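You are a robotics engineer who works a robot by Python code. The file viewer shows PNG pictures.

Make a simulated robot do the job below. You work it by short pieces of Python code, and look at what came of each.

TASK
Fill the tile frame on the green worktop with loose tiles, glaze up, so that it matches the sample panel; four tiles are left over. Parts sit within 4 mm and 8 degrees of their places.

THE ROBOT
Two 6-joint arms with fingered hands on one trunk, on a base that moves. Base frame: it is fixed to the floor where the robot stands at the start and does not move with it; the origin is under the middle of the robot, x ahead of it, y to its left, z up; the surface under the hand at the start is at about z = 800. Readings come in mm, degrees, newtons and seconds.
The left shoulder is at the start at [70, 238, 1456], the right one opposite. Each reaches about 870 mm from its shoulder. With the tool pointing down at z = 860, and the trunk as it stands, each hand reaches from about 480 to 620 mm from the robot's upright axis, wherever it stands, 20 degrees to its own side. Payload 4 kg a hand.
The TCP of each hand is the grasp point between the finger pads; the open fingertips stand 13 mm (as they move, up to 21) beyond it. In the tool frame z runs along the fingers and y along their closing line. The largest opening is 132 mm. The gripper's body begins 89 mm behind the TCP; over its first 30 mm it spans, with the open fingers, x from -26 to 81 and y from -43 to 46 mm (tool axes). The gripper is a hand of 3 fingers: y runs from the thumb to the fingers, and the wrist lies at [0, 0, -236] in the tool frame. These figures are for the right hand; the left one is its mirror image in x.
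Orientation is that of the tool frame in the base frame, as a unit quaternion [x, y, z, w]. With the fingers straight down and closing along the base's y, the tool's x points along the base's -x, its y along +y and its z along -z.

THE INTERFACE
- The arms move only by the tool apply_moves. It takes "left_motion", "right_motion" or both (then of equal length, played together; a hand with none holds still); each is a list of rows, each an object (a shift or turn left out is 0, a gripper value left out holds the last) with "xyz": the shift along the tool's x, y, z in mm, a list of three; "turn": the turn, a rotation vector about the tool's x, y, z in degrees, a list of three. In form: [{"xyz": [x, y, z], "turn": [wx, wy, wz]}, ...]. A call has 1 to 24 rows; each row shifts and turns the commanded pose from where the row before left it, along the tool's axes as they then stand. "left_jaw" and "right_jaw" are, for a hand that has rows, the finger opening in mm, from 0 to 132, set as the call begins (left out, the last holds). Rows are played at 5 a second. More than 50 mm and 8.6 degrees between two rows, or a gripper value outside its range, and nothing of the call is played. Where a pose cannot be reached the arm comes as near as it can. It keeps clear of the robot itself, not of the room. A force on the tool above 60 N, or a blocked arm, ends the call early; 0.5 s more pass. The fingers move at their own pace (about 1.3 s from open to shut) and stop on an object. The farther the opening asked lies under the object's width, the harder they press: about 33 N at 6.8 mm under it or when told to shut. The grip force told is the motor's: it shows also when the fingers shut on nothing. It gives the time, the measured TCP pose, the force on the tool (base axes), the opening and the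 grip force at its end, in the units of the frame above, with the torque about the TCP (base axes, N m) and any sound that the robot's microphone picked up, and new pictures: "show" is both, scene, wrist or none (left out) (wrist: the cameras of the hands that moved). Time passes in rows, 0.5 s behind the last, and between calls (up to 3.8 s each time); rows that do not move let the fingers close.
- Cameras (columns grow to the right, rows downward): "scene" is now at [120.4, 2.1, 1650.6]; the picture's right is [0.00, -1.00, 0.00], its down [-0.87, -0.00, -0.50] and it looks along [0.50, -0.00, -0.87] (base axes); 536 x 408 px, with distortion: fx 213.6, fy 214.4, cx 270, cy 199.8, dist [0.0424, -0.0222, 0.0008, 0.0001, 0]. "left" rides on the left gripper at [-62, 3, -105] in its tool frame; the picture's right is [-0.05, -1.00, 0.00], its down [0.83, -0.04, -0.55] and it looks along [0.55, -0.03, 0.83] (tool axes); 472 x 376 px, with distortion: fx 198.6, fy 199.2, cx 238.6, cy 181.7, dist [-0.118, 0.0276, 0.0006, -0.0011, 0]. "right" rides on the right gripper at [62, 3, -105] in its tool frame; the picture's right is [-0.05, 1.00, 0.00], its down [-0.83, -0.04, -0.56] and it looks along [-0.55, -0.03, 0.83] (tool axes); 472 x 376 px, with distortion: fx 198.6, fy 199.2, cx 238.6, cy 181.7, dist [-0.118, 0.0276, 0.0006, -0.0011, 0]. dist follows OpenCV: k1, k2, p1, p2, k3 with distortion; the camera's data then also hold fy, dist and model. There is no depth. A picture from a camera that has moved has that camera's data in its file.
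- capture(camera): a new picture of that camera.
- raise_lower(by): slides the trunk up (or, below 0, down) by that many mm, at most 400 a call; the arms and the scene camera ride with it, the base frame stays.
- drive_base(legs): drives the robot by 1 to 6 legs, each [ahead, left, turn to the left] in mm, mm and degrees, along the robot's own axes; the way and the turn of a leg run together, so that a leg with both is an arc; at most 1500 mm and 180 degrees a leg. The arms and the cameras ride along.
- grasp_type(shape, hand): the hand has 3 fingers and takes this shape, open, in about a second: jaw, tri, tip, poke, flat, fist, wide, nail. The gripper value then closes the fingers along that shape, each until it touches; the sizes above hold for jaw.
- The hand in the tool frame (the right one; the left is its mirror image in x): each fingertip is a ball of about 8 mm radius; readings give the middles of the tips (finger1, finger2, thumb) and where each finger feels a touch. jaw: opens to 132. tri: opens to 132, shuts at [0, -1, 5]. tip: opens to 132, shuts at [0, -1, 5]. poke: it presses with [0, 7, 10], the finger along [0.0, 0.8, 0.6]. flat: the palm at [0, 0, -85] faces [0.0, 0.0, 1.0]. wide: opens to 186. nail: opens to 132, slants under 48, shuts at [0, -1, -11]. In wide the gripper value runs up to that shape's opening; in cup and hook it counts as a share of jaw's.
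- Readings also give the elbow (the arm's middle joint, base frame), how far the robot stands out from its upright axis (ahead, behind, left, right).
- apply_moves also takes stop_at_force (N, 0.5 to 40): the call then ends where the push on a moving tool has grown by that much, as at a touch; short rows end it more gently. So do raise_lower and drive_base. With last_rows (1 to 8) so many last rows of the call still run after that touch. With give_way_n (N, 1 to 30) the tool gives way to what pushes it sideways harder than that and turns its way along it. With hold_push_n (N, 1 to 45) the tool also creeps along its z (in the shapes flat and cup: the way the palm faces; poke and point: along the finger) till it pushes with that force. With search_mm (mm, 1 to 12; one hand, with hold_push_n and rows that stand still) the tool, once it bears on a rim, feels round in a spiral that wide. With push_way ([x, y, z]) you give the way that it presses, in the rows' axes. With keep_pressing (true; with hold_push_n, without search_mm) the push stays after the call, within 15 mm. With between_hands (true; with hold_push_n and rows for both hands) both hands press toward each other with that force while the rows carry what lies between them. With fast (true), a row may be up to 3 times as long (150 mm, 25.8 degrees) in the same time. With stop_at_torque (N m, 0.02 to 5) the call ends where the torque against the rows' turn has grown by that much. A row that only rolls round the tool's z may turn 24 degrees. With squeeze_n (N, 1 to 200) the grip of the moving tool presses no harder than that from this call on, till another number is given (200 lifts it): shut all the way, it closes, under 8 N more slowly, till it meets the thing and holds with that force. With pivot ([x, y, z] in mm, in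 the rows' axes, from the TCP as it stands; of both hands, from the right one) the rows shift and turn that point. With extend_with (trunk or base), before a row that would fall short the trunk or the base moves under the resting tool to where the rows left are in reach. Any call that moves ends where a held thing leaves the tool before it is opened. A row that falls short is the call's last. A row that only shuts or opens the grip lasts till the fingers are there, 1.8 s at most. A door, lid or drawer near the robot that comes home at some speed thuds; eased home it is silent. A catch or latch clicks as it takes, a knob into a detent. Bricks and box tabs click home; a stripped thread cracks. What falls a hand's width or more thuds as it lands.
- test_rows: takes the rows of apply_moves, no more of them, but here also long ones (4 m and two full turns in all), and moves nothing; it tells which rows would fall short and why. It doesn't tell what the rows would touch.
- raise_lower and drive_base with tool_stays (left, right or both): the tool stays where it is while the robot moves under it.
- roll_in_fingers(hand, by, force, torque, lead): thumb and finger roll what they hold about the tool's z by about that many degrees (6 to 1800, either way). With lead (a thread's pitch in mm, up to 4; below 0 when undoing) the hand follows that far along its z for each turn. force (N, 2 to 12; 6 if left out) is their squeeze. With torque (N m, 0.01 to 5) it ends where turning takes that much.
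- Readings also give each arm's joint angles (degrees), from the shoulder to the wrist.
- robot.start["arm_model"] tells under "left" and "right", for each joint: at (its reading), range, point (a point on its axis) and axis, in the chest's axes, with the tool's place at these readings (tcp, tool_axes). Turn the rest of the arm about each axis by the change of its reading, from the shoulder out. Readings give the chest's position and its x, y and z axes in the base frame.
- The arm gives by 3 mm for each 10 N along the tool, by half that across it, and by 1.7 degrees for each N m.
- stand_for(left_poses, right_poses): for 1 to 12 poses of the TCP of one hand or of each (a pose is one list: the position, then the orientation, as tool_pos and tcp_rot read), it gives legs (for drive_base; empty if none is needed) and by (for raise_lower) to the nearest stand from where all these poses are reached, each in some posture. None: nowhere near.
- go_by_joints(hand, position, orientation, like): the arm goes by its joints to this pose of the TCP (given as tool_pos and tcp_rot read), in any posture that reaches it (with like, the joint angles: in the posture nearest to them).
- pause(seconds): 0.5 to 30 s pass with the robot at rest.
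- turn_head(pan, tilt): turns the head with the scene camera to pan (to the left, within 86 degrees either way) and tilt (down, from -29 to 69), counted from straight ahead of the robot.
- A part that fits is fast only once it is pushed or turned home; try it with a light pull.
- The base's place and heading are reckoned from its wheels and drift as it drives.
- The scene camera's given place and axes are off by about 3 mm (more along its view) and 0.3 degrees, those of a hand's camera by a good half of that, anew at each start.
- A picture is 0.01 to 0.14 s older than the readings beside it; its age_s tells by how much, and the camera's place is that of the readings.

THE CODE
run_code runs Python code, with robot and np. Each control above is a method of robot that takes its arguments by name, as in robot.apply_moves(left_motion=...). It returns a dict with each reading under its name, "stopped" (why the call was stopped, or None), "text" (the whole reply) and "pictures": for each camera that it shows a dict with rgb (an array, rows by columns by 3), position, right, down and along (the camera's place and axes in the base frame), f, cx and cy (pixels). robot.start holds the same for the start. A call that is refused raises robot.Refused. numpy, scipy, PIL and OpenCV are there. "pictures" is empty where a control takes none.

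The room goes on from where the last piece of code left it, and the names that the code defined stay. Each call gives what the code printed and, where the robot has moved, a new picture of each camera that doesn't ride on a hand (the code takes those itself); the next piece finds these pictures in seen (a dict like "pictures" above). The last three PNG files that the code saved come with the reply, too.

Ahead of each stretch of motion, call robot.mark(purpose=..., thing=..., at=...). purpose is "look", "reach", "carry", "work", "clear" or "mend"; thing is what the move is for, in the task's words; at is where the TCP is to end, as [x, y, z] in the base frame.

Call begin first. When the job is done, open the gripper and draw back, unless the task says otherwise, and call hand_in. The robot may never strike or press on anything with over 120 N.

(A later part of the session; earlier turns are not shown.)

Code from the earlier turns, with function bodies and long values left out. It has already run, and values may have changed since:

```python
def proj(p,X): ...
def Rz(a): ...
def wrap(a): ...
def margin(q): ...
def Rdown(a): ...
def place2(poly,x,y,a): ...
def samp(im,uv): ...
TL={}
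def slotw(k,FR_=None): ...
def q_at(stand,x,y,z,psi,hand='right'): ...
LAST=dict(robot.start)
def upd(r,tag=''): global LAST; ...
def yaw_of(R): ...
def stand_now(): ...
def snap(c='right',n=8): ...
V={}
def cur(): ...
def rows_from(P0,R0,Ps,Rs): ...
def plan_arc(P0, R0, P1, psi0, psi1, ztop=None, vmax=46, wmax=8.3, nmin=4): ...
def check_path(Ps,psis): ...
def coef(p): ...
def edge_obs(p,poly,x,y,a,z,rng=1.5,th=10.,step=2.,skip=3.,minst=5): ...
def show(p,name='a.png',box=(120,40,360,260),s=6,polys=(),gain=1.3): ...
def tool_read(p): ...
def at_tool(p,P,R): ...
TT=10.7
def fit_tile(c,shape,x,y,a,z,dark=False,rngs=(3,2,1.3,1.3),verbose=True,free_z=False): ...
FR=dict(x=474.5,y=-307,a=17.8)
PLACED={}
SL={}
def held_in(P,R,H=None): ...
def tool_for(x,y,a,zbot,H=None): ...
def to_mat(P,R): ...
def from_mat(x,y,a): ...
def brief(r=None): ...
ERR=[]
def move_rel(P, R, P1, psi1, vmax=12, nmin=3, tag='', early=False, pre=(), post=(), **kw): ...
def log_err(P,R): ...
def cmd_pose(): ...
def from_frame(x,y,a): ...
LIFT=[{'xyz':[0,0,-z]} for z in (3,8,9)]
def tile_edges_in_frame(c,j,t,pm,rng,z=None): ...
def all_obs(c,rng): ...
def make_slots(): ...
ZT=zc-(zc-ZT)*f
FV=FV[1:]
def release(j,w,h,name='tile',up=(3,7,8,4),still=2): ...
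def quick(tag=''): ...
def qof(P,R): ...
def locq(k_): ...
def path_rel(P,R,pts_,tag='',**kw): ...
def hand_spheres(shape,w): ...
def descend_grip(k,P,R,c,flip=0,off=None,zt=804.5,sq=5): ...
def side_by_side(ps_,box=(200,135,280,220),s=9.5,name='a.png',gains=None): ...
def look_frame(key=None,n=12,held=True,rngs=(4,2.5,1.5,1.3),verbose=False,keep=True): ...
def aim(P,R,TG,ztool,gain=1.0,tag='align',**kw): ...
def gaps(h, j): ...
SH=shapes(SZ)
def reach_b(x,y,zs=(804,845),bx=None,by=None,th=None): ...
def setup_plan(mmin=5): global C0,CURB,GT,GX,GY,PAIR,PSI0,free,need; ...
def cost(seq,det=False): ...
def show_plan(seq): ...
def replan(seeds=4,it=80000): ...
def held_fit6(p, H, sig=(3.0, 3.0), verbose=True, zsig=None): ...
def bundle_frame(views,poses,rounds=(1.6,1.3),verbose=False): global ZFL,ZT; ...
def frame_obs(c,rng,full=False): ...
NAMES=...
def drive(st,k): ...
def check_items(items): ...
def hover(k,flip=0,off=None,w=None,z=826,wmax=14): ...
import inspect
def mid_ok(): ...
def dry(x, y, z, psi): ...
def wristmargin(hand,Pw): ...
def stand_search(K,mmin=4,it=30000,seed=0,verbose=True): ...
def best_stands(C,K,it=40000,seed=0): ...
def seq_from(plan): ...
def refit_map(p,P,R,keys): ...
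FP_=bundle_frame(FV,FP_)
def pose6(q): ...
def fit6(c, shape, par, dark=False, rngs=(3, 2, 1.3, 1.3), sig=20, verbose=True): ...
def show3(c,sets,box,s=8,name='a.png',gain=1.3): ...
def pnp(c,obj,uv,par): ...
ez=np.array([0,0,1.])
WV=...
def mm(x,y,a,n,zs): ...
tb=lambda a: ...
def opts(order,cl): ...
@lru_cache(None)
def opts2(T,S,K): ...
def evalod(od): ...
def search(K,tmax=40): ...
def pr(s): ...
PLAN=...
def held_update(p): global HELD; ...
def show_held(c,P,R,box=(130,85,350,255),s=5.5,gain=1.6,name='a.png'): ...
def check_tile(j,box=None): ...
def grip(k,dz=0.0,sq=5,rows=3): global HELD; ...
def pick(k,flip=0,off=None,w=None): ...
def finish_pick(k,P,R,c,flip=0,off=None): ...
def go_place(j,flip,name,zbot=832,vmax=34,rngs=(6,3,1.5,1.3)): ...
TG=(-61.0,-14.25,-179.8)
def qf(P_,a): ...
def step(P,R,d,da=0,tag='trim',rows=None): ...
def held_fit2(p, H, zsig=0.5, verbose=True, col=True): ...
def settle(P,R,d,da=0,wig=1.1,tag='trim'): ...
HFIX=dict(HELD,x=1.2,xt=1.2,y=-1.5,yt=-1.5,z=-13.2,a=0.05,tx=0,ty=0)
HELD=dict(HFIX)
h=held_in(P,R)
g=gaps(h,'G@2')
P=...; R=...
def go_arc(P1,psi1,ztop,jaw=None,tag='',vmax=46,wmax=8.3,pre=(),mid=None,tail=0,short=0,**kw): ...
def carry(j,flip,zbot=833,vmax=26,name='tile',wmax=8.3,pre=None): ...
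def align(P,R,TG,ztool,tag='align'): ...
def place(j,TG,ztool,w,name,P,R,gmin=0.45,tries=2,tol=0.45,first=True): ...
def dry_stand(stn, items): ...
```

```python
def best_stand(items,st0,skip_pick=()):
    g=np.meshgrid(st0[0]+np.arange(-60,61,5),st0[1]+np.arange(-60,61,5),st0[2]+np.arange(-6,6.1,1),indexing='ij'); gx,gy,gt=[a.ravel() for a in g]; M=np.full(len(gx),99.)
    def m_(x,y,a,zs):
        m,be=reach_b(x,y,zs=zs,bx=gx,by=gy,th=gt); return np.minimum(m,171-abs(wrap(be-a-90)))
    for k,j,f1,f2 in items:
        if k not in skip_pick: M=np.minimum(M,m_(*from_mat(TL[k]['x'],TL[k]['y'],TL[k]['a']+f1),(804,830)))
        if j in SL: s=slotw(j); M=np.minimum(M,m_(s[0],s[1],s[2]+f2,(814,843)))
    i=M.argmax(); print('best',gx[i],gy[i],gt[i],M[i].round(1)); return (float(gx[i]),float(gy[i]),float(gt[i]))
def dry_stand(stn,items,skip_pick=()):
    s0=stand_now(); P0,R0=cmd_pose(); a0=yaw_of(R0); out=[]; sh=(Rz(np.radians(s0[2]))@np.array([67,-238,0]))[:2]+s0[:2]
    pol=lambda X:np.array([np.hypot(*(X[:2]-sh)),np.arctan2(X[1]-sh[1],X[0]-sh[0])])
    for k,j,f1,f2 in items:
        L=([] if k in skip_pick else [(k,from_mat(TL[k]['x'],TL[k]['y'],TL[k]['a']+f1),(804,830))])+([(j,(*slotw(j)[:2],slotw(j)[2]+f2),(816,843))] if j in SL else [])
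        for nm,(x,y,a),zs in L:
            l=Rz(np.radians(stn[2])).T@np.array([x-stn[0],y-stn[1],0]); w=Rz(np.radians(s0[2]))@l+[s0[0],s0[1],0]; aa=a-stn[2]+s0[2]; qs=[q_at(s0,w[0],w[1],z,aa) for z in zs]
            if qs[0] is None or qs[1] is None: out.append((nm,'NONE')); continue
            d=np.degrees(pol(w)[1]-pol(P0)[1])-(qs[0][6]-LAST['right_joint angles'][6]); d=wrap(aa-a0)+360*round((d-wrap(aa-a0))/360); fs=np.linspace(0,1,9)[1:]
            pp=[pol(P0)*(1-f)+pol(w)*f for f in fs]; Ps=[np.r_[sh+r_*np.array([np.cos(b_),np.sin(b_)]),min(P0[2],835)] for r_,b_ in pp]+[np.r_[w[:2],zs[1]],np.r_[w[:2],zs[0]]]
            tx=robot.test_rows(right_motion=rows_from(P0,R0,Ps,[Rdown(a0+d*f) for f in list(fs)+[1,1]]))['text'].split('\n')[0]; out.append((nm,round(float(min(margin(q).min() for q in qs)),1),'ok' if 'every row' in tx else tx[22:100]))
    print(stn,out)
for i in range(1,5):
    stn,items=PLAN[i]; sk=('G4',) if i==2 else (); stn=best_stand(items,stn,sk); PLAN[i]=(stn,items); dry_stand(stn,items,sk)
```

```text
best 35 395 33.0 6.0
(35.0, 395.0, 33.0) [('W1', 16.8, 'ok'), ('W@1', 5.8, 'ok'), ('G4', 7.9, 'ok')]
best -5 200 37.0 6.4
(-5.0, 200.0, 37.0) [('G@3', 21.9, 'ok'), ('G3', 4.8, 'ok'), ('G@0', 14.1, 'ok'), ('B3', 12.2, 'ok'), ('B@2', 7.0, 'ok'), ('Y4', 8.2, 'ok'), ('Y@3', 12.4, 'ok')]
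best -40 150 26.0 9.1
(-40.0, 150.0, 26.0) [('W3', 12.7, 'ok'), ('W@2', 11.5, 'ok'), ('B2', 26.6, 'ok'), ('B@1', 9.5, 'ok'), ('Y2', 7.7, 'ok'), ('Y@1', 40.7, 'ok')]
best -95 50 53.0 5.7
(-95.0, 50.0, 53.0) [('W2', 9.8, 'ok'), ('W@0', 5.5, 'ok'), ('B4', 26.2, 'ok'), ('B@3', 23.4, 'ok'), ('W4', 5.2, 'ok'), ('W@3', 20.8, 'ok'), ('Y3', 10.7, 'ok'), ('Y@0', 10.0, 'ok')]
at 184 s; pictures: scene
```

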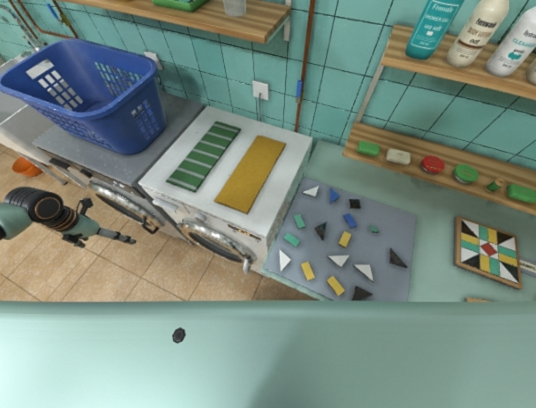

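```python
r=drive(PLAN[1][0],'W1'); assert not r['stopped'],r['stopped']
check_items([(k,j,f1,f2,0,0) for k,j,f1,f2 in PLAN[1][1] if j in SL])
p,P,R,c=pick('W1',0)
```

```text
t=185.6 pos=[453.2, -204.5, 845.0] yaw=-156.2 F=[0.8, 0.6, -1.0] w=34.6 gf=0.0 touch=None q=[-62, 68, 0, 53, 133, -36, 27] 
[36.2, 401.1, 33.5]
W1 W@1 [(6, np.float64(17.8)), (6, np.float64(16.6)), (3, np.float64(23.0)), (0, np.float64(9.3))]
clearance (28.4, 'xB')
rows 18 turn -63 bow 75 margins [ 4. 24. 99. 44. 32. 31. 17.] 14.7
t=190.3 pos=[689.0, 427.6, 824.6] yaw=141.2 F=[-0.7, 0.1, 0.3] w=36.6 gf=0.2 touch=None q=[31, 10, 0, 48, 9, -79, 155] 
loc {'n': 177, 'mad': 0.1611150592086443, 'inl': 0.7796610169491526, 'd': array([ 2.02, -2.07, -0.45, -0.29,  0.15, -0.06])}
tool [690.33 427.22 824.09] 141.15 [ 0.04 -0.15]
tile [ 689.71  432.29 -218.96  818.88] [(51, 0.0), (75, 0.0), (52, -0.0)] mad 0.1
t=191.3 pos=[686.1, 431.0, 806.0] yaw=141.2 F=[0.3, -0.3, 1.6] w=37.0 gf=0.1 touch=[[9.9, 21.7, -2.8], [-12.4, 22.4, -2.7], None] q=[32, 9, 0, 42, 8, -74, 155] 
tool [687.97 430.94 805.44] 140.9 [0.06 0.07]
  move [ -2.5    2.73 -20.49] error [0.15 0.98 1.84] -0.14
tile in tool [  0.41  -2.18 -13.44]
t=192.4 pos=[684.0, 430.5, 804.9] yaw=141.2 F=[-1.8, 0.0, 4.3] w=29.5 gf=5.2 touch=[[8.2, 17.7, -5.3], [-8.6, 16.4, -6.8], [0.1, -17.1, -11.7]] q=[32, 9, 0, 42, 8, -74, 155] 
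tool [687.05 431.27 804.88] 141.06 [0.14 0.02]
by mat [  0.06  -3.04 -13.99]
held [  0.2   -3.03 -14.29  -0.85] tilt [-0.1 -0.2] [(42, 0.05), (62, -0.0), (37, 0.0)]
at 192 s; pictures: scene, b.png, a.png
```

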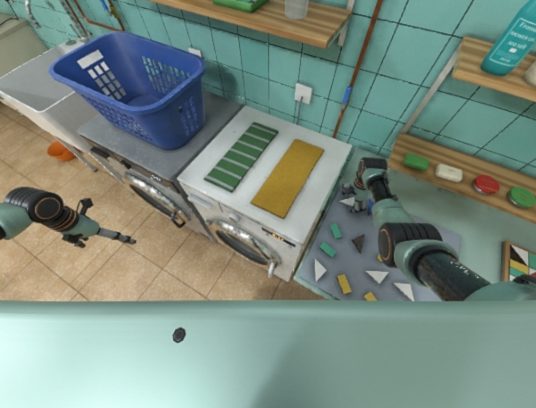

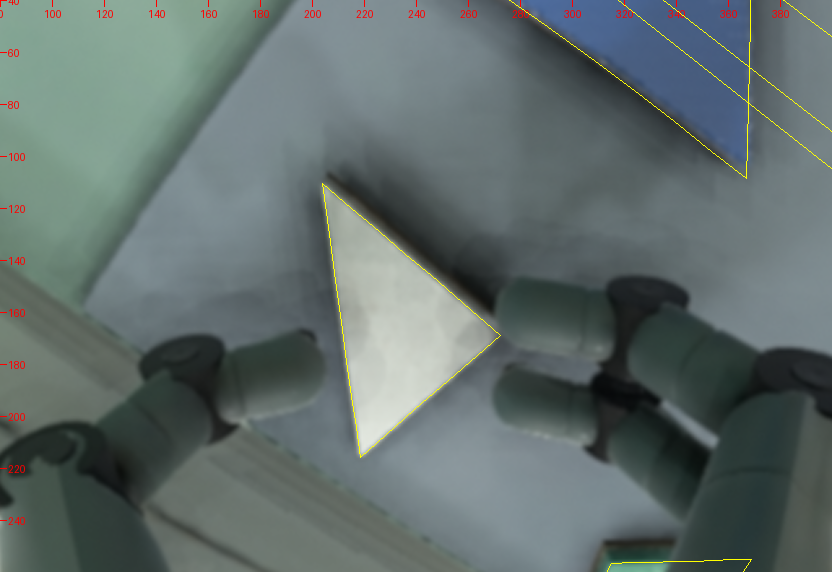

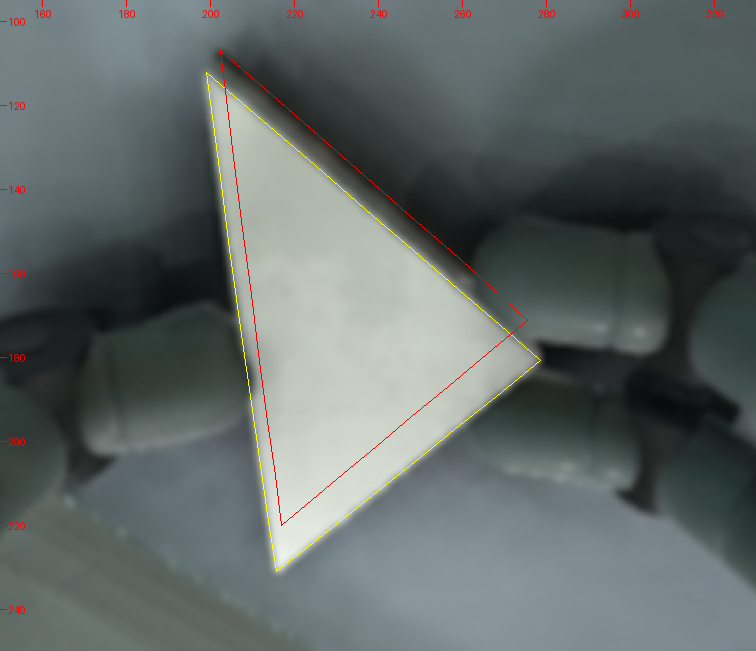

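```python
p,P,R,c=go_place('W@1',0,NAMES['W'],vmax=42,rngs=(9,6,3,1.5,1.3)); print(FR)
show_held(c,P,R,box=(60,0,420,280),s=3.3,gain=1.3)
```

```text
rows 24 turn 193 bow 75 margins [ 8. 24. 99. 35. 34. 32. 16.] 20.8
t=198.4 pos=[404.7, -250.1, 828.5] yaw=-27.2 F=[0.3, 0.4, 0.1] w=27.7 gf=5.7 touch=[[7.7, 17.5, -9.8], [-6.7, 15.7, -9.1], [-0.2, -17.3, -12.3]] q=[-53, 60, 0, 38, 130, -43, -115] 
held [  0.75  -3.09 -13.33  -1.24] tilt [0.1 0.4] [(40, 0.05), (56, 0.0), (36, -0.01)]
tool [-52.33  69.89 828.6 ] -45.22 [-0.17 -0.12] tile [-55.01  68.28 -46.45 841.94] n=227 inl=0.89 d=[-1.84 -1.7   0.17]
{'-x': -1.61, '+x': 4.29, '-y': -1.22, '+y': 2.47}
{'x': np.float64(476.07931754504347), 'y': np.float64(-300.7081696166136), 'a': np.float64(18.059126517243726)}
at 198 s; pictures: scene, a.png
```

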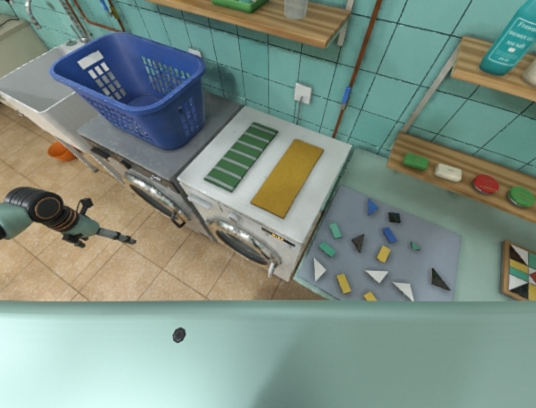

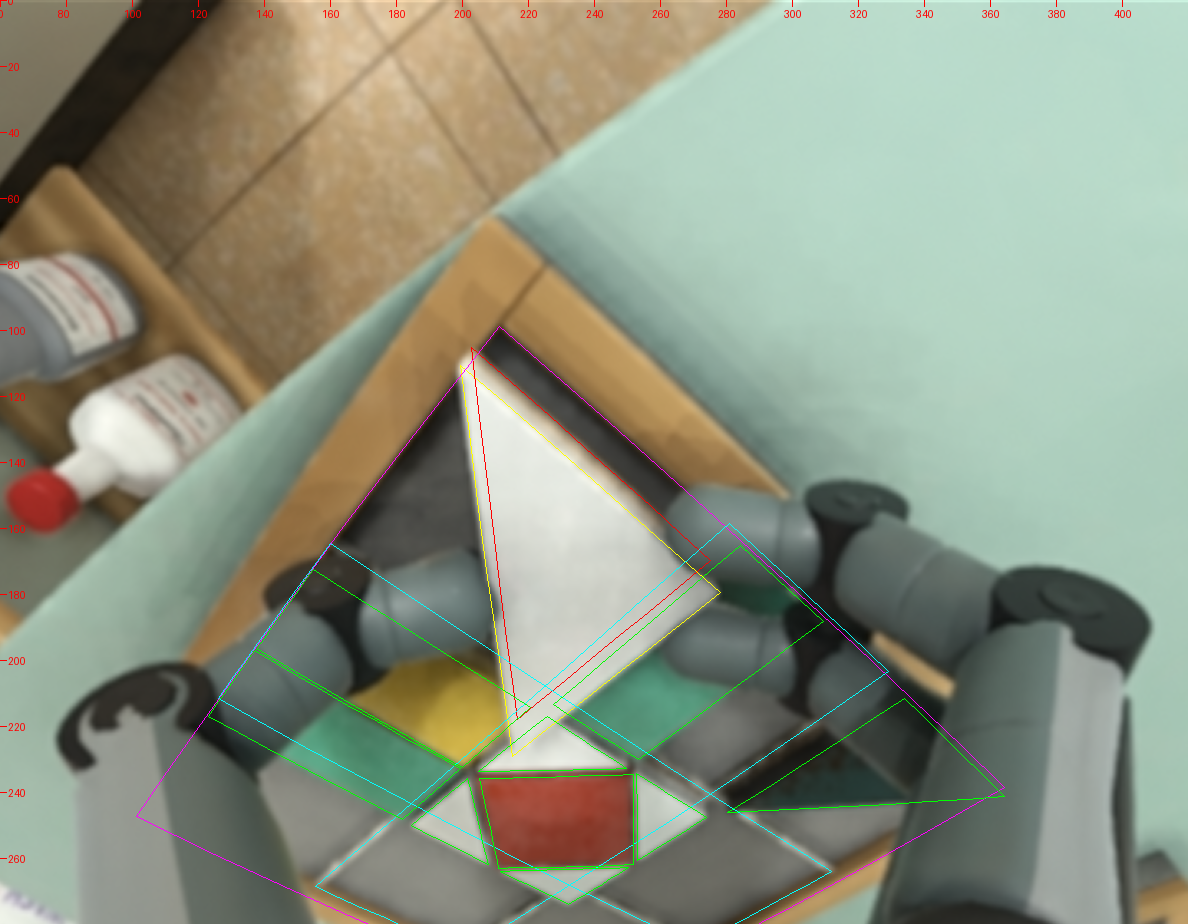

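```python
def edge_report(q,H,rng=2.5,bottom=True):
    R0=Rdown(0); cq=at_tool(q,np.zeros(3),R0); v=R0@np.array([H['xt'],H['yt'],H['z']]); poly=SH[H['s']]
    o=edge_obs(dict(cq,wv=WV[H['k'][0]]),poly,v[0],v[1],H['a'],v[2],rng=rng,th=TT,step=3.,skip=2.,minst=2)
    for i in range(len(poly)): m=o['ids']==i; print('   top',i,(o['d'][m]*10).round().astype(int).tolist())
    return cq,place2(poly,v[0],v[1],H['a']),v[2]
cq,pl,z=edge_report(p,HELD)
# brightness profile across the far leg
A,B=pl[0],pl[1]; nrm=np.array([(B-A)[1],-(B-A)[0]]); nrm/=np.linalg.norm(nrm); nrm*=np.sign(nrm@(A-pl.mean(0)))
ss=np.arange(-2,5.1,.33); print(ss.round(1))
for qq,H in ((p,HELD),(V['W1g'],HELD)):
    cq=at_tool(qq,np.zeros(3),Rdown(0)); pr_=np.mean([samp(coef(qq),proj(cq,np.c_[A+(B-A)*f+ss[:,None]*nrm,np.full(len(ss),z)])) for f in np.linspace(.4,.8,9)],0); print(pr_.round().astype(int).T)
f=.6; X=np.r_[A+(B-A)*f,z-TT]; D=X-cq['position']; E=cq['position']+D*(z-cq['position'][2])/D[2]; print('bottom edge expected at',((E[:2]-A)@nrm).round(2))
show(at_tool(p,np.zeros(3),Rdown(0)),box=(185,95,290,240),s=8,polys=[(pl,z,'red')],gain=1.0)
```

```text
top 0 [-2, -2, -2, -1, 1, 1, 1, -1, 2, -1, 0, -1, -1, 0]
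   top 1 [3, 2, 2, 3, 3, 2, 1, 0, 0, 1, 0, -1, 0, -1, -2, -2, -2, -1, -3]
   top 2 [6, -4, -4, -3, -2, -1, -2, -1, -1, -1, -1, -1]
[-2.  -1.7 -1.3 -1.  -0.7 -0.3 -0.   0.3  0.6  1.   1.3  1.6  2.   2.3  2.6  3.   3.3  3.6  3.9  4.3  4.6  4.9]
[[112 113 115 118 120 117 109 100  94  91  85  77  65  53  40  26  16  10   8   8   7   7]
 [116 117 119 121 122 117 107  96  89  83  76  66  54  43  31  21  13   9   8   7   7   7]
 [108 108 110 112 111 104  93  81  73  66  58  48  38  29  21  14   9   7   6   6   7   7]]
[[67 66 62 54 41 27 17 12 10  8  6  4  3  2  2  2  2  2  2  2  2  2]
 [73 72 68 59 44 30 19 13 11  9  7  4  3  2  2  2  2  2  2  2  3  3]
 [64 63 60 51 39 26 16 12  9  8  5  3  2  1  1  2  2  2  2  2  3  3]]
bottom edge expected at 2.96
at 198 s; pictures: a.png
```

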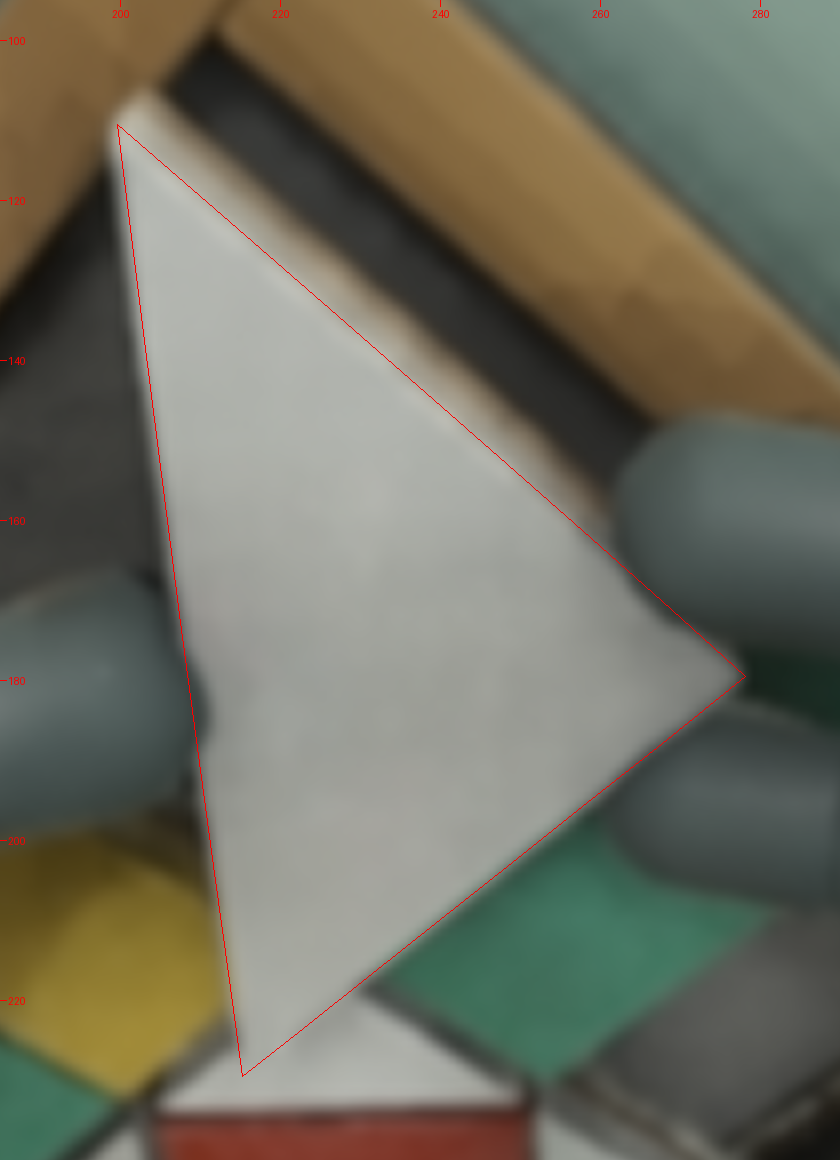

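```python
s=SL['W@1']; TG=(s['x']-.38,s['y']-.42,-45)
p,P,R,c,h=place('W@1',TG,820.8,39,NAMES['W'],P,R,gmin=0.7,tries=2,tol=0.5)
```

```text
t=199.3 pos=[409.5, -244.9, 821.0] yaw=-25.7 F=[0.2, 0.5, 0.1] w=27.7 gf=4.8 touch=[[7.8, 17.4, -10.2], [-6.4, 15.6, -9.6], [-0.2, -16.7, -12.6]] q=[-50, 58, 0, 36, 127, -44, -116] 
held [  0.73  -3.12 -13.35  -1.26] tilt [0.  0.4] [(40, 0.05), (56, -0.09), (36, -0.09)]
tool [-47.71  73.41 821.08] -43.85 [-0.15  0.06] tile [-50.36  71.66 -45.11 834.43] n=239 inl=0.89 d=[-0.88  0.01  0.17]
  move [ 3.63  2.35 -7.8 ] error [1.   1.17 0.28] -0.09
  off target [ 1.02  1.13 -0.11]
{'-x': 2.59, '+x': 0.07, '-y': 2.59, '+y': -0.04}
t=199.9 pos=[408.1, -247.5, 821.2] yaw=-25.7 F=[-0.3, 0.4, -0.6] w=27.7 gf=4.7 touch=[[7.1, 16.7, -9.9], [-7.0, 16.1, -9.0], [0.2, -16.7, -12.3]] q=[-49, 58, 0, 35, 126, -44, -116] 
held [  0.72  -3.1  -13.33  -1.24] tilt [0.1 0.4] [(40, 0.01), (57, -0.1), (36, -0.1)]
tool [-48.78  72.81 820.54] -43.78 [-0.13  0.16] tile [-51.42  71.03 -45.02 833.87] n=238 inl=0.88 d=[ 0.46  0.82 -0.58]
  move [-0.99 -1.14  0.  ] error [-0.09  0.53 -0.54] -0.04
  off target [-0.04  0.5  -0.02]
{'-x': 1.5, '+x': 1.16, '-y': 1.99, '+y': 0.65}
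at 200 s; pictures: scene, a.png
```

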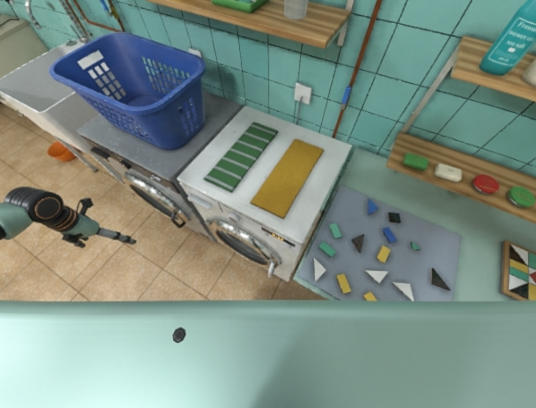

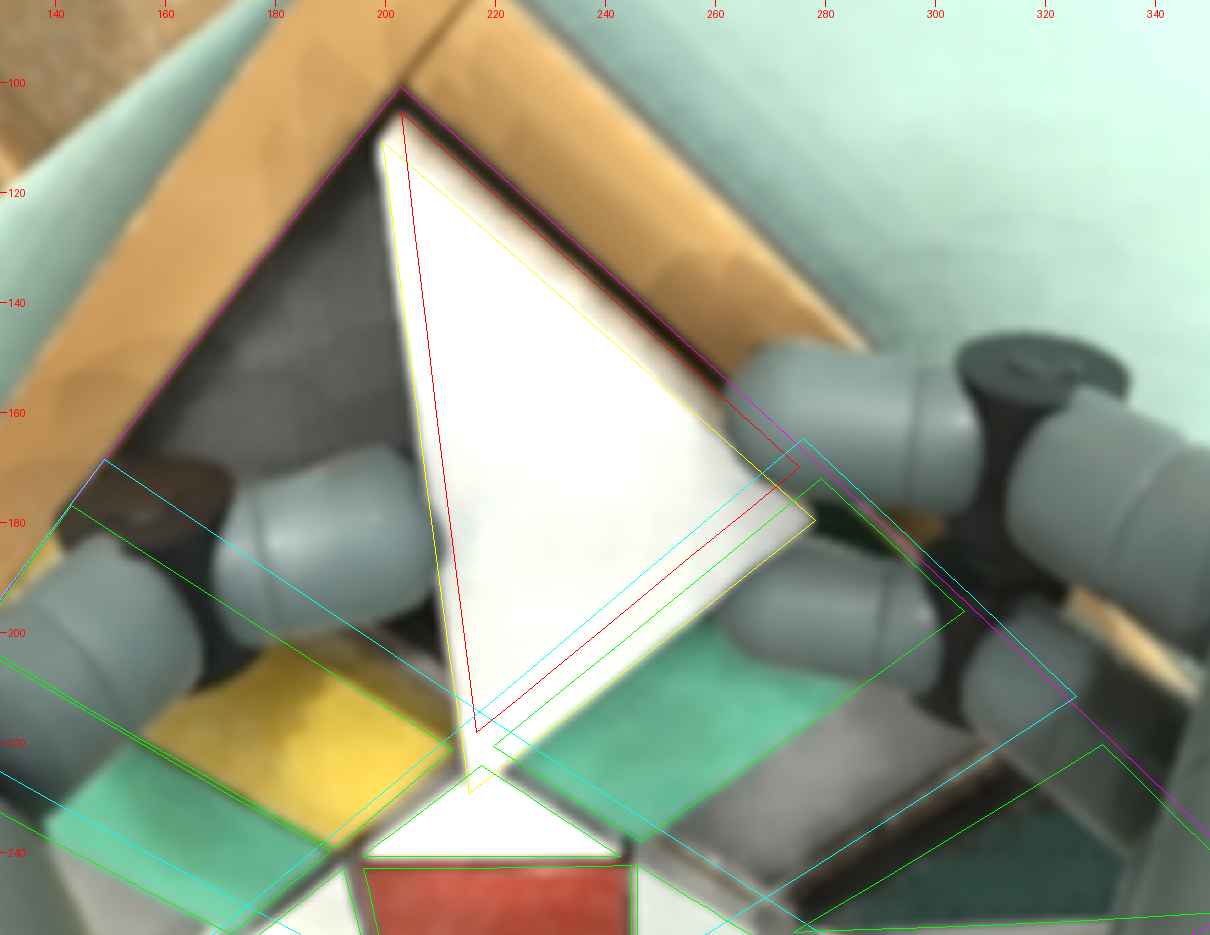

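```python
p,P,R,c,h=place('W@1',TG,820.8,39,NAMES['W'],P,R,gmin=0.7,tries=1,tol=0.65,first=False)
```

```text
t=200.6 pos=[406.7, -248.0, 820.3] yaw=-25.7 F=[0.3, -0.6, 0.1] w=27.7 gf=5.1 touch=[[6.6, 16.4, -10.1], [-7.5, 16.1, -9.1], [-0.2, -17.0, -11.8]] q=[-49, 58, 0, 35, 126, -44, -117] 
held [  0.72  -3.11 -13.32  -1.24] tilt [0.1 0.4] [(40, 0.02), (56, -0.09), (36, -0.09)]
tool [-49.1   72.04 820.93] -43.73 [-0.17  0.14] tile [-51.73  70.26 -44.96 834.26] n=246 inl=0.88 d=[ 0.01 -0.51  0.45]
  move [ 0.07 -0.54  0.  ] error [-0.39 -0.23  0.4 ] 0.03
  off target [-0.35 -0.26  0.04]
{'-x': 1.17, '+x': 1.46, '-y': 1.24, '+y': 1.42}
t=203.1 pos=[408.1, -246.5, 843.7] yaw=-25.5 F=[-0.4, 0.6, 0.7] w=39.0 gf=0.0 touch=None q=[-61, 63, 0, 44, 137, -40, -116] 
tool [-48.72  73.76 842.9 ] -43.72 [-0.28  0.15] tile  n=277 inl=0.84 d=[-0.16  0.49  0.07]
tile [-50.39  70.59 -45.13 822.58] [(48, -0.0), (75, -0.0), None] mad 0.1
[-50.48  71.24 825.46 -44.96   0.01  -1.12] [(52, -0.0), (75, -0.0), (52, 0.01)]
top [[-31.7, 90.0, 825.8], [-88.1, 90.0, 824.7], [-31.7, 33.7, 825.8]]
bot [[-31.5, 90.0, 815.1], [-87.9, 90.0, 814.0], [-31.5, 33.7, 815.1]]
off slot [ 0.61 -0.36 -0.13] shift in tool [-0.75  1.16 -0.16] {'-x': 2.56, '+x': 0.1, '-y': 1.51, '+y': 1.03}
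at 203 s; pictures: scene, b.png, a.png
```

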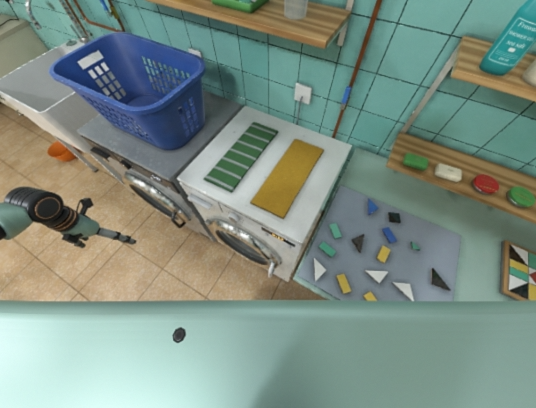

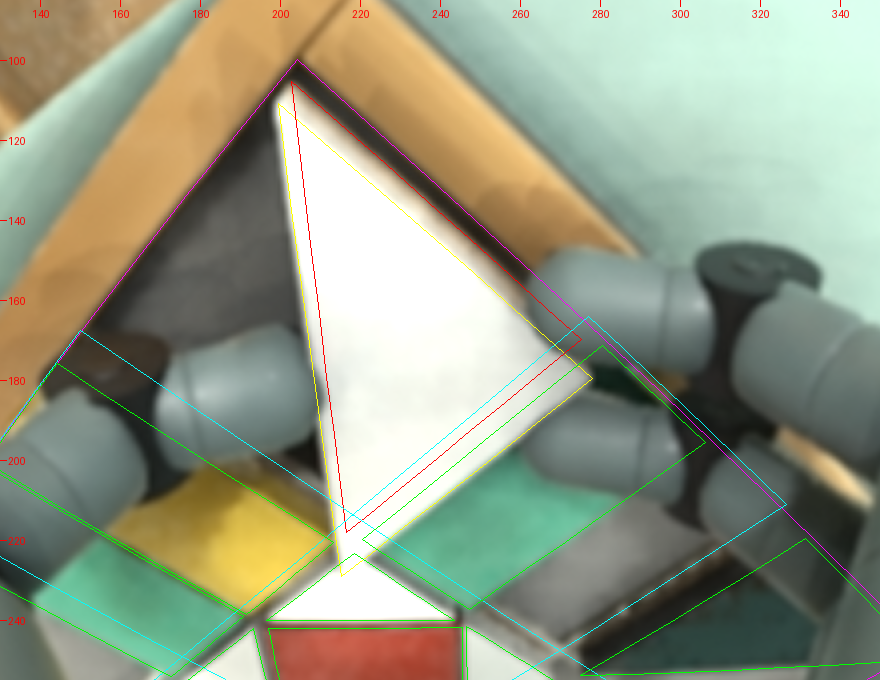

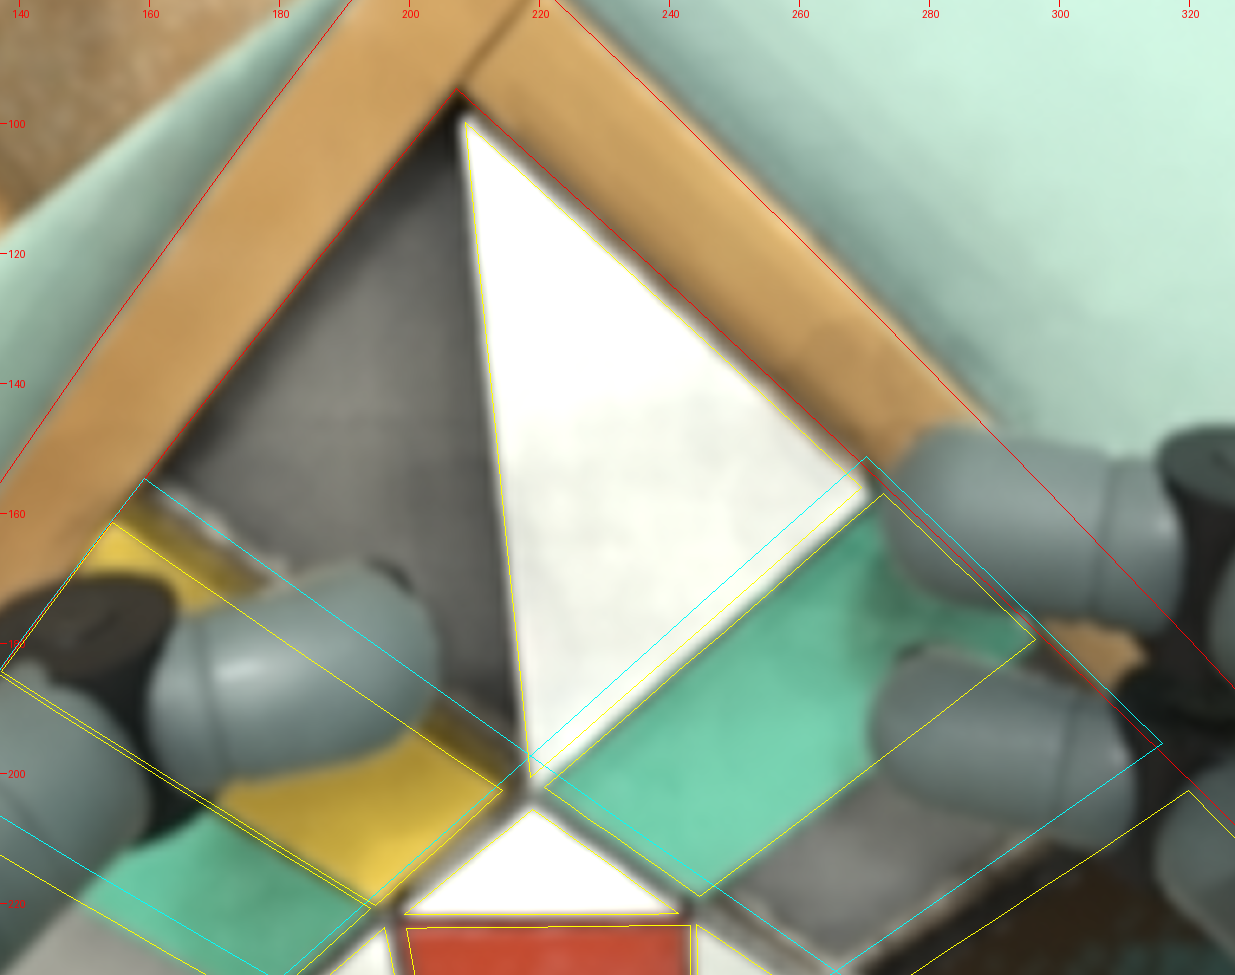

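```python
PLACED['W@1']['bad']=True
f1=np.array(LAST['right_fingertips'][0]); print(LAST['right_fingertips'])
TS=np.array([-23.0,68,0])-R@f1; TS[2]=821.2; print(TS,qf(TS,yaw_of(R)) if 0 else q_at(stand_now(),*from_frame(TS[0],TS[1],0)[:2],TS[2],yaw_of(R)+FR['a']))
x,y,_=from_frame(TS[0],TS[1],0); robot.mark(purpose='mend',thing=NAMES['W'],at=[float(x),float(y),821.])
d=TS-P; pts=[P+np.r_[d[:2]*f,d[2]*g] for f,g in ((.25,.05),(.7,.25),(.97,.55),(1,.85),(1,1))]
r=path_rel(P,R,pts,tag='mend')
p,P,R,c=look_frame(held=False); b=P+R@f1; print('ball',b.round(2))
t=PLACED['W@1']; par6,tp,bt=fit6(dict(c,wv=WV['W']),'T',[-50.4,71,824.6,-45,0,-2.7],rngs=(2,1.3,1.3),sig=6)
show3(c,[(tp,'red')],(150,20,330,220),s=5,gain=1.1)
```

```text
[[12.0, 28.1, -11.0], [-10.7, 26.5, -11.6], [-0.6, -29.0, -11.9]]
[-33.80239164  39.42580501 821.2       ] None
t=204.2 pos=[426.4, -268.3, 836.3] yaw=-25.7 F=[0.1, 0.2, 0.7] w=39.0 gf=0.0 touch=None q=[-33, 58, 0, 16, 119, -54, -124] 
tool [-36.64  47.44 836.34] -43.79 [-0.31  0.25] tile  n=345 inl=0.92 d=[1.12 0.33 0.39]
ball [-25.8   75.98 847.41]
[-55.07  76.93 837.61 -44.96   0.07  -0.07] [(72, -0.0), (50, 0.01)]
top [[-36.3, 95.7, 837.7], [-92.7, 95.7, 837.6], [-36.3, 39.4, 837.6]]
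bot [[-36.3, 95.7, 827.0], [-92.6, 95.7, 826.9], [-36.2, 39.4, 826.9]]
at 204 s; pictures: scene, a.png
```

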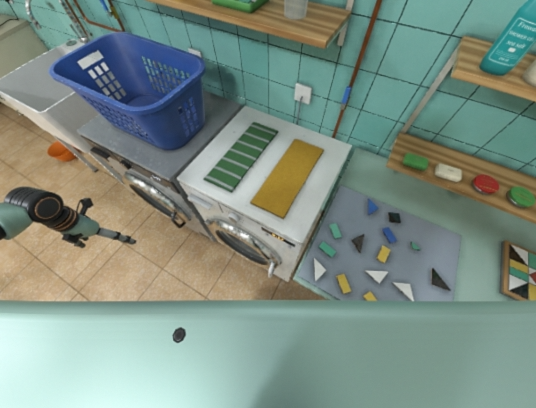

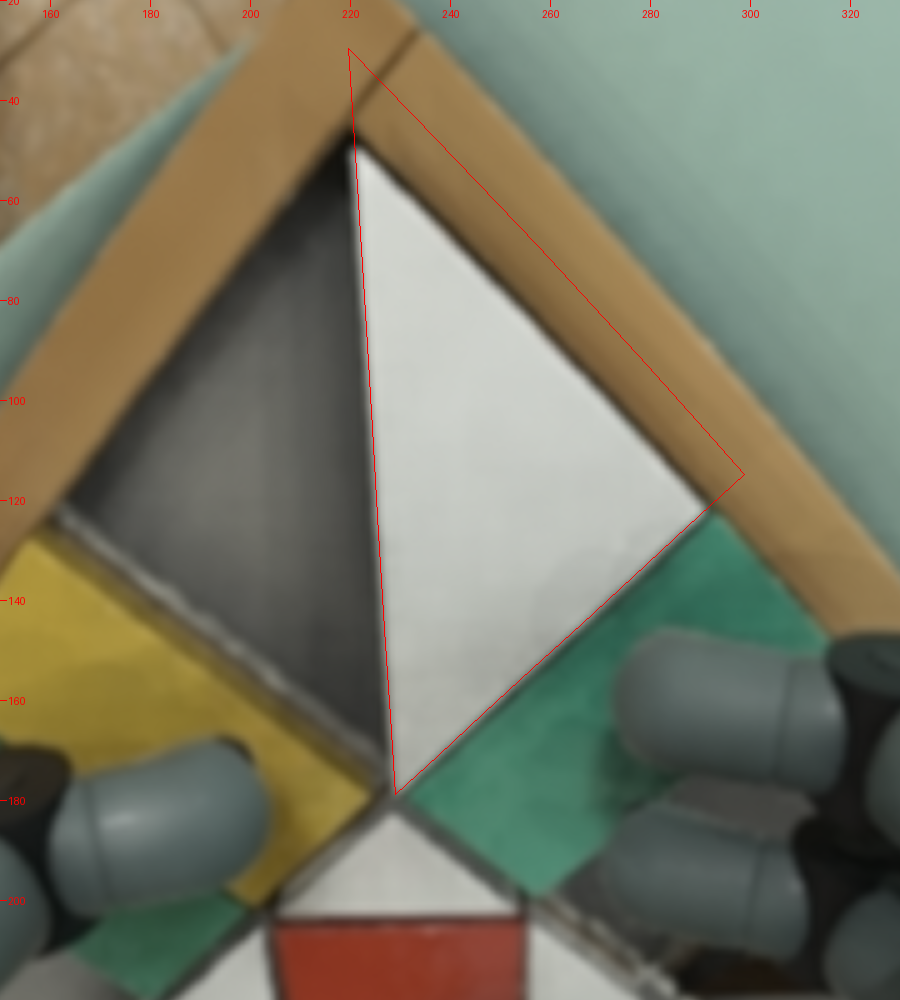

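```python
Pc,Rc=cmd_pose(); print(Pc,yaw_of(Rc),cur()[0])
par6,tp,bt=fit6(dict(c,wv=WV['W']),'T',[-50.4,71,824.6,-45,0,-2.7],rngs=(3,1.3),sig=6,verbose=False)
x,y,a=from_frame(-50.0,70,-90); q=q_at(stand_now(),x,y,820.5,a); print(q.round(0)); assert margin(q).min()>5
robot.mark(purpose='mend',thing=NAMES['W'],at=[float(x),float(y),821.])
assert np.linalg.norm(Pc-cur()[0])<3
r=go_arc([x,y,821.8],a,838,tag='mend',wmax=14)
p,P,R,c=look_frame(held=False); F12=np.array(LAST['right_fingertips'][:2]); print('balls',(P+F12@R.T).round(2))
show3(c,[(np.c_[place2(SH['T'],-50.99,70.94,-45),np.full(3,ZT)],'red')],(130,100,330,240),s=5.5,gain=1.1)
```

```text
[ 427.11314196 -268.37938149  834.58108889] -25.561738872251905 [ 426.4 -268.3  836.3]
[-45.  57.   0.  30. 125. -47. -73.]
Traceback (most recent call last):
  File "code155", line 6, in <module>
    r=go_arc([x,y,821.8],a,838,tag='mend',wmax=14)
  File "code147", line 15, in go_arc
    assert best is not None,'no path'
           ^^^^^^^^^^^^^^^^
AssertionError: no path
at 204 s; pictures: scene
```

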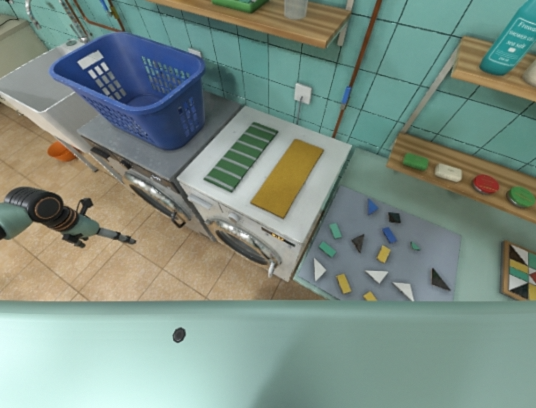

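```python
a0=yaw_of(Rc); P1=np.array([x,y,821.8]); d=P1-Pc; da=wrap(a-a0)
fr=[(.15,0,.1),(.45,.03,.27),(.75,.12,.45),(.93,.3,.63),(1,.5,.81),(1,.75,.95),(1,1,1)]
rows=rows_from(Pc,Rc,[Pc+d*[f,f,g] for f,g,_ in fr],[Rdown(a0+da*w_) for _,_,w_ in fr]); tx=robot.test_rows(right_motion=rows)['text']; print(tx[:200]); assert 'every row' in tx
r=upd(robot.apply_moves(right_motion=rows),'mend'); brief()
p,P,R,c=look_frame(held=False); F12=np.array(LAST['right_fingertips'][:2]); print('balls',(P+F12@R.T).round(2))
show3(c,[(np.c_[place2(SH['T'],-50.99,70.94,-45),np.full(3,ZT)],'red')],(130,100,330,240),s=5.5,gain=1.1)
```

```text
every row is in reach
right fingertips at the last pose, as now bent (base frame): [[429.0, -231.0, 833.0], [436.0, -254.0, 833.0], [379.0, -260.0, 834.0]]
t=206.0 pos=[407.2, -250.7, 821.6] yaw=-72.0 F=[0.1, 0.3, 0.2] w=39.0 gf=0.0 touch=None q=[-48, 58, 0, 34, 127, -45, -71] 
tool [-51.06  69.92 821.7 ] -90.08 [-0.11  0.16] tile  n=203 inl=0.93 d=[-0.97 -0.42  0.29]
balls [[-22.93  81.84 832.68]
 [-24.56  59.15 833.22]]
at 206 s; pictures: scene, a.png
```

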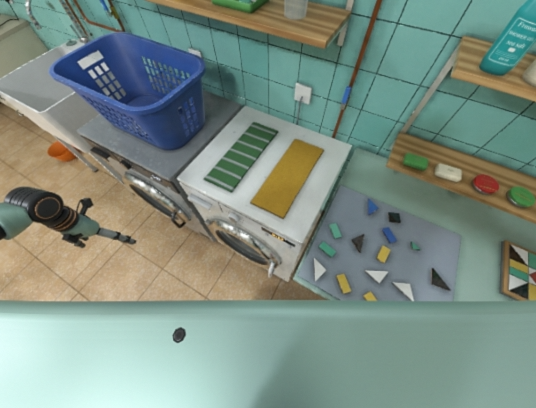

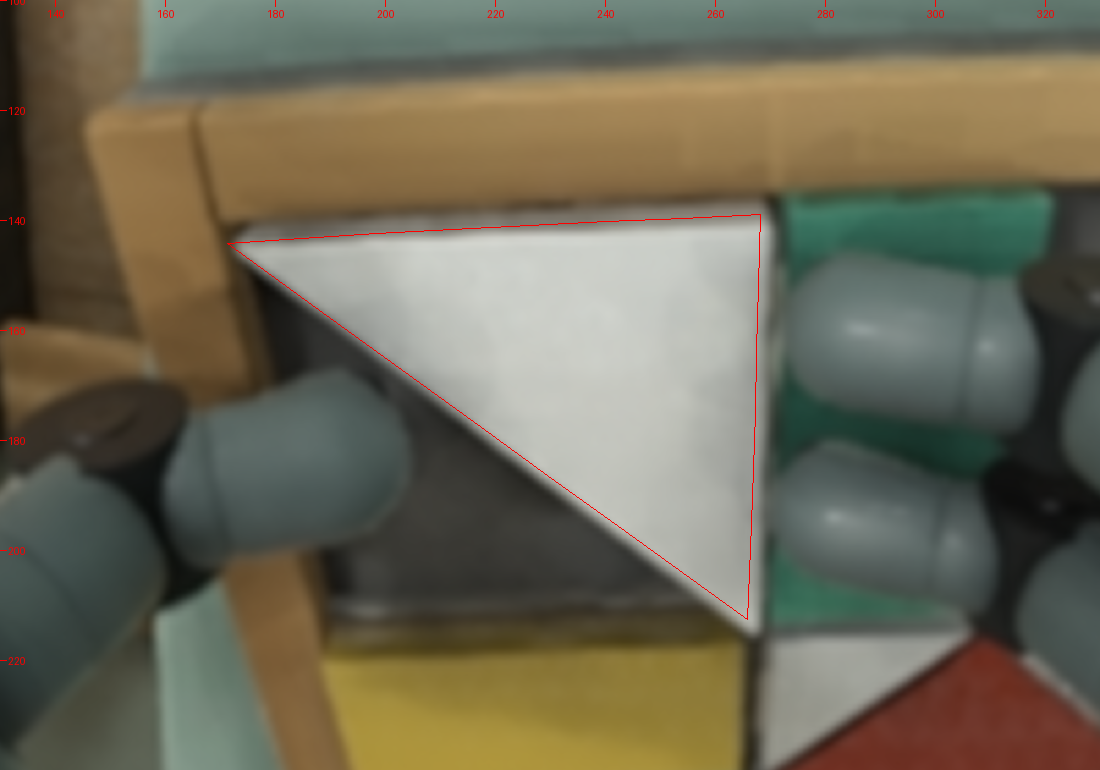

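```python
ex=np.array([1.,0,0])
r=path_rel(P,R,[P-0.8*ex-1.1*ez,P-2.0*ex-1.2*ez,P-3.1*ex-1.2*ez,P-4.2*ex-1.2*ez],tag='nudge')
p,P,R,c=look_frame(held=False); print('balls',(P+F12@R.T).round(2))
par6,tp,bt=fit6(dict(c,wv=WV['W']),'T',[-51.2,71,823,-45,0,0],rngs=(3,2,1.3),sig=6)
show3(c,[(np.c_[place2(SH['T'],-50.99,70.94,-45),np.full(3,ZT)],'red')],(130,100,330,240),s=5.5,gain=1.1)
```

```text
t=207.0 pos=[402.5, -252.6, 822.1] yaw=-71.9 F=[-0.3, -0.1, -0.4] w=39.1 gf=0.1 touch=None q=[-48, 58, 0, 33, 127, -45, -72] 
tool [-55.    69.66 820.92] -89.93 [-0.14  0.16] tile  n=202 inl=0.96 d=[ 0.55  0.17 -0.25]
balls [[-26.88  81.66 831.89]
 [-28.45  58.96 832.43]]
[-50.92  70.66 822.33 -45.02  -0.02  -0.39] [(52, -0.01), (75, 0.01), (14, 0.0)]
top [[-32.1, 89.4, 822.5], [-88.5, 89.5, 822.1], [-32.1, 33.1, 822.5]]
bot [[-32.1, 89.4, 811.8], [-88.4, 89.4, 811.4], [-32.1, 33.1, 811.8]]
at 207 s; pictures: scene, a.png
```

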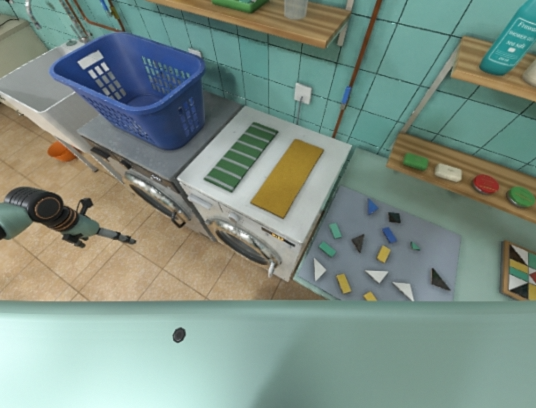

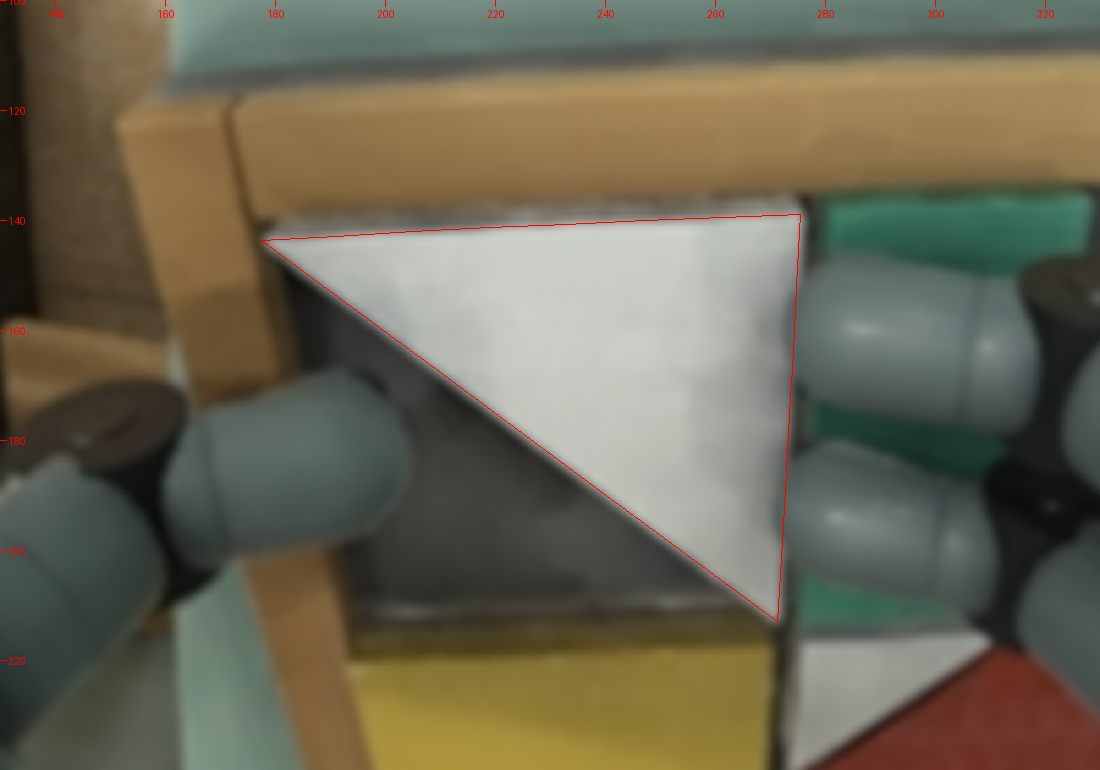

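```python
par,per=fit_tile(dict(c,wv=WV['W']),'T',-50.9,70.7,-45,ZT,rngs=(1.5,1.3)); PLACED['W@1'].update(x=par[0],y=par[1],a=par[2],bad=False)
FV.pop(); FP_.pop()
p,P,R,c=pick('G4',180)
```

```text
tile [-50.83  70.79 -45.16 822.58] [(52, -0.0), (75, -0.0), (14, -0.14)] mad 0.1
clearance (4.1, 'G3')
Traceback (most recent call last):
  File "code158", line 3, in <module>
    p,P,R,c=pick('G4',180)
            ~~~~^^^^^^^^^^
  File "code139", line 13, in pick
    p,P,R,c=hover(k,flip,off=off,w=w)
            ~~~~~^^^^^^^^^^^^^^^^^^^^
  File "code81", line 19, in hover
    r=go_arc([x_,y_,z],a_,845,jaw=w or WOPEN[t['s']],tag='hover',wmax=wmax)
  File "code147", line 15, in go_arc
    assert best is not None,'no path'
           ^^^^^^^^^^^^^^^^
AssertionError: no path
at 207 s; pictures: scene
```

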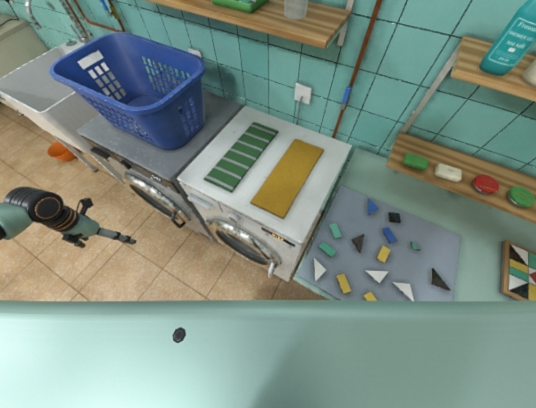

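```python
GO_SRC=inspect.getsource(go_arc).replace("(0,15,30,50,75,-15,-30,-50)","(0,15,30,50,75,100,130,160,-15,-30,-50)"); exec(GO_SRC)
p,P,R,c=pick('G4',180)
```

```text
clearance (4.1, 'G3')
rows 20 turn -28 bow 160 margins [ 6.  9. 99. 28. 34. 22. 99.] 12.9
t=212.1 pos=[449.3, 419.6, 825.9] yaw=-99.2 F=[-0.6, 0.1, 0.3] w=35.5 gf=0.0 touch=None q=[-11, -6, 0, 102, -6, -91, 41] 
loc {'n': 270, 'mad': 0.09753421173502139, 'inl': 0.8666666666666667, 'd': array([-1.37,  0.6 ,  0.45, -0.02, -0.1 ,  0.01])}
tool [450.33 420.35 826.33] -99.5 [ 0.19 -0.12]
tile [452.5  420.85  80.21 818.88] [(53, 0.01), (24, 0.33), (53, 0.0), (24, 0.32)] mad 0.11
t=213.2 pos=[453.7, 421.3, 805.9] yaw=-99.8 F=[0.5, -0.2, 0.8] w=35.5 gf=0.1 touch=None q=[-10, -5, 0, 97, -5, -88, 42] 
tool [453.65 421.73 805.97] -100.01 [ 0.08 -0.17]
  move [  2.66   0.41 -21.39] error [0.66 0.96 1.03] -0.22
tile in tool [ -1.08  -0.92 -12.91]
t=214.3 pos=[454.2, 421.4, 804.0] yaw=-99.8 F=[-0.3, -0.2, 1.8] w=26.2 gf=4.9 touch=[[12.8, 14.6, -7.3], [-10.8, 14.8, -7.0], [0.5, -16.0, -11.8]] q=[-10, -5, 0, 97, -5, -87, 42] 
tool [454.64 421.83 804.69] -100.24 [-0.13 -0.19]
by mat [ -0.91  -1.17 -14.19]
held [ -1.1   -1.17 -13.84   0.01] tilt [-0.  -0.3] [(21, -0.1), (24, 0.02), (38, -0.09), (24, 0.01)]
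at 214 s; pictures: scene, b.png, a.png
```

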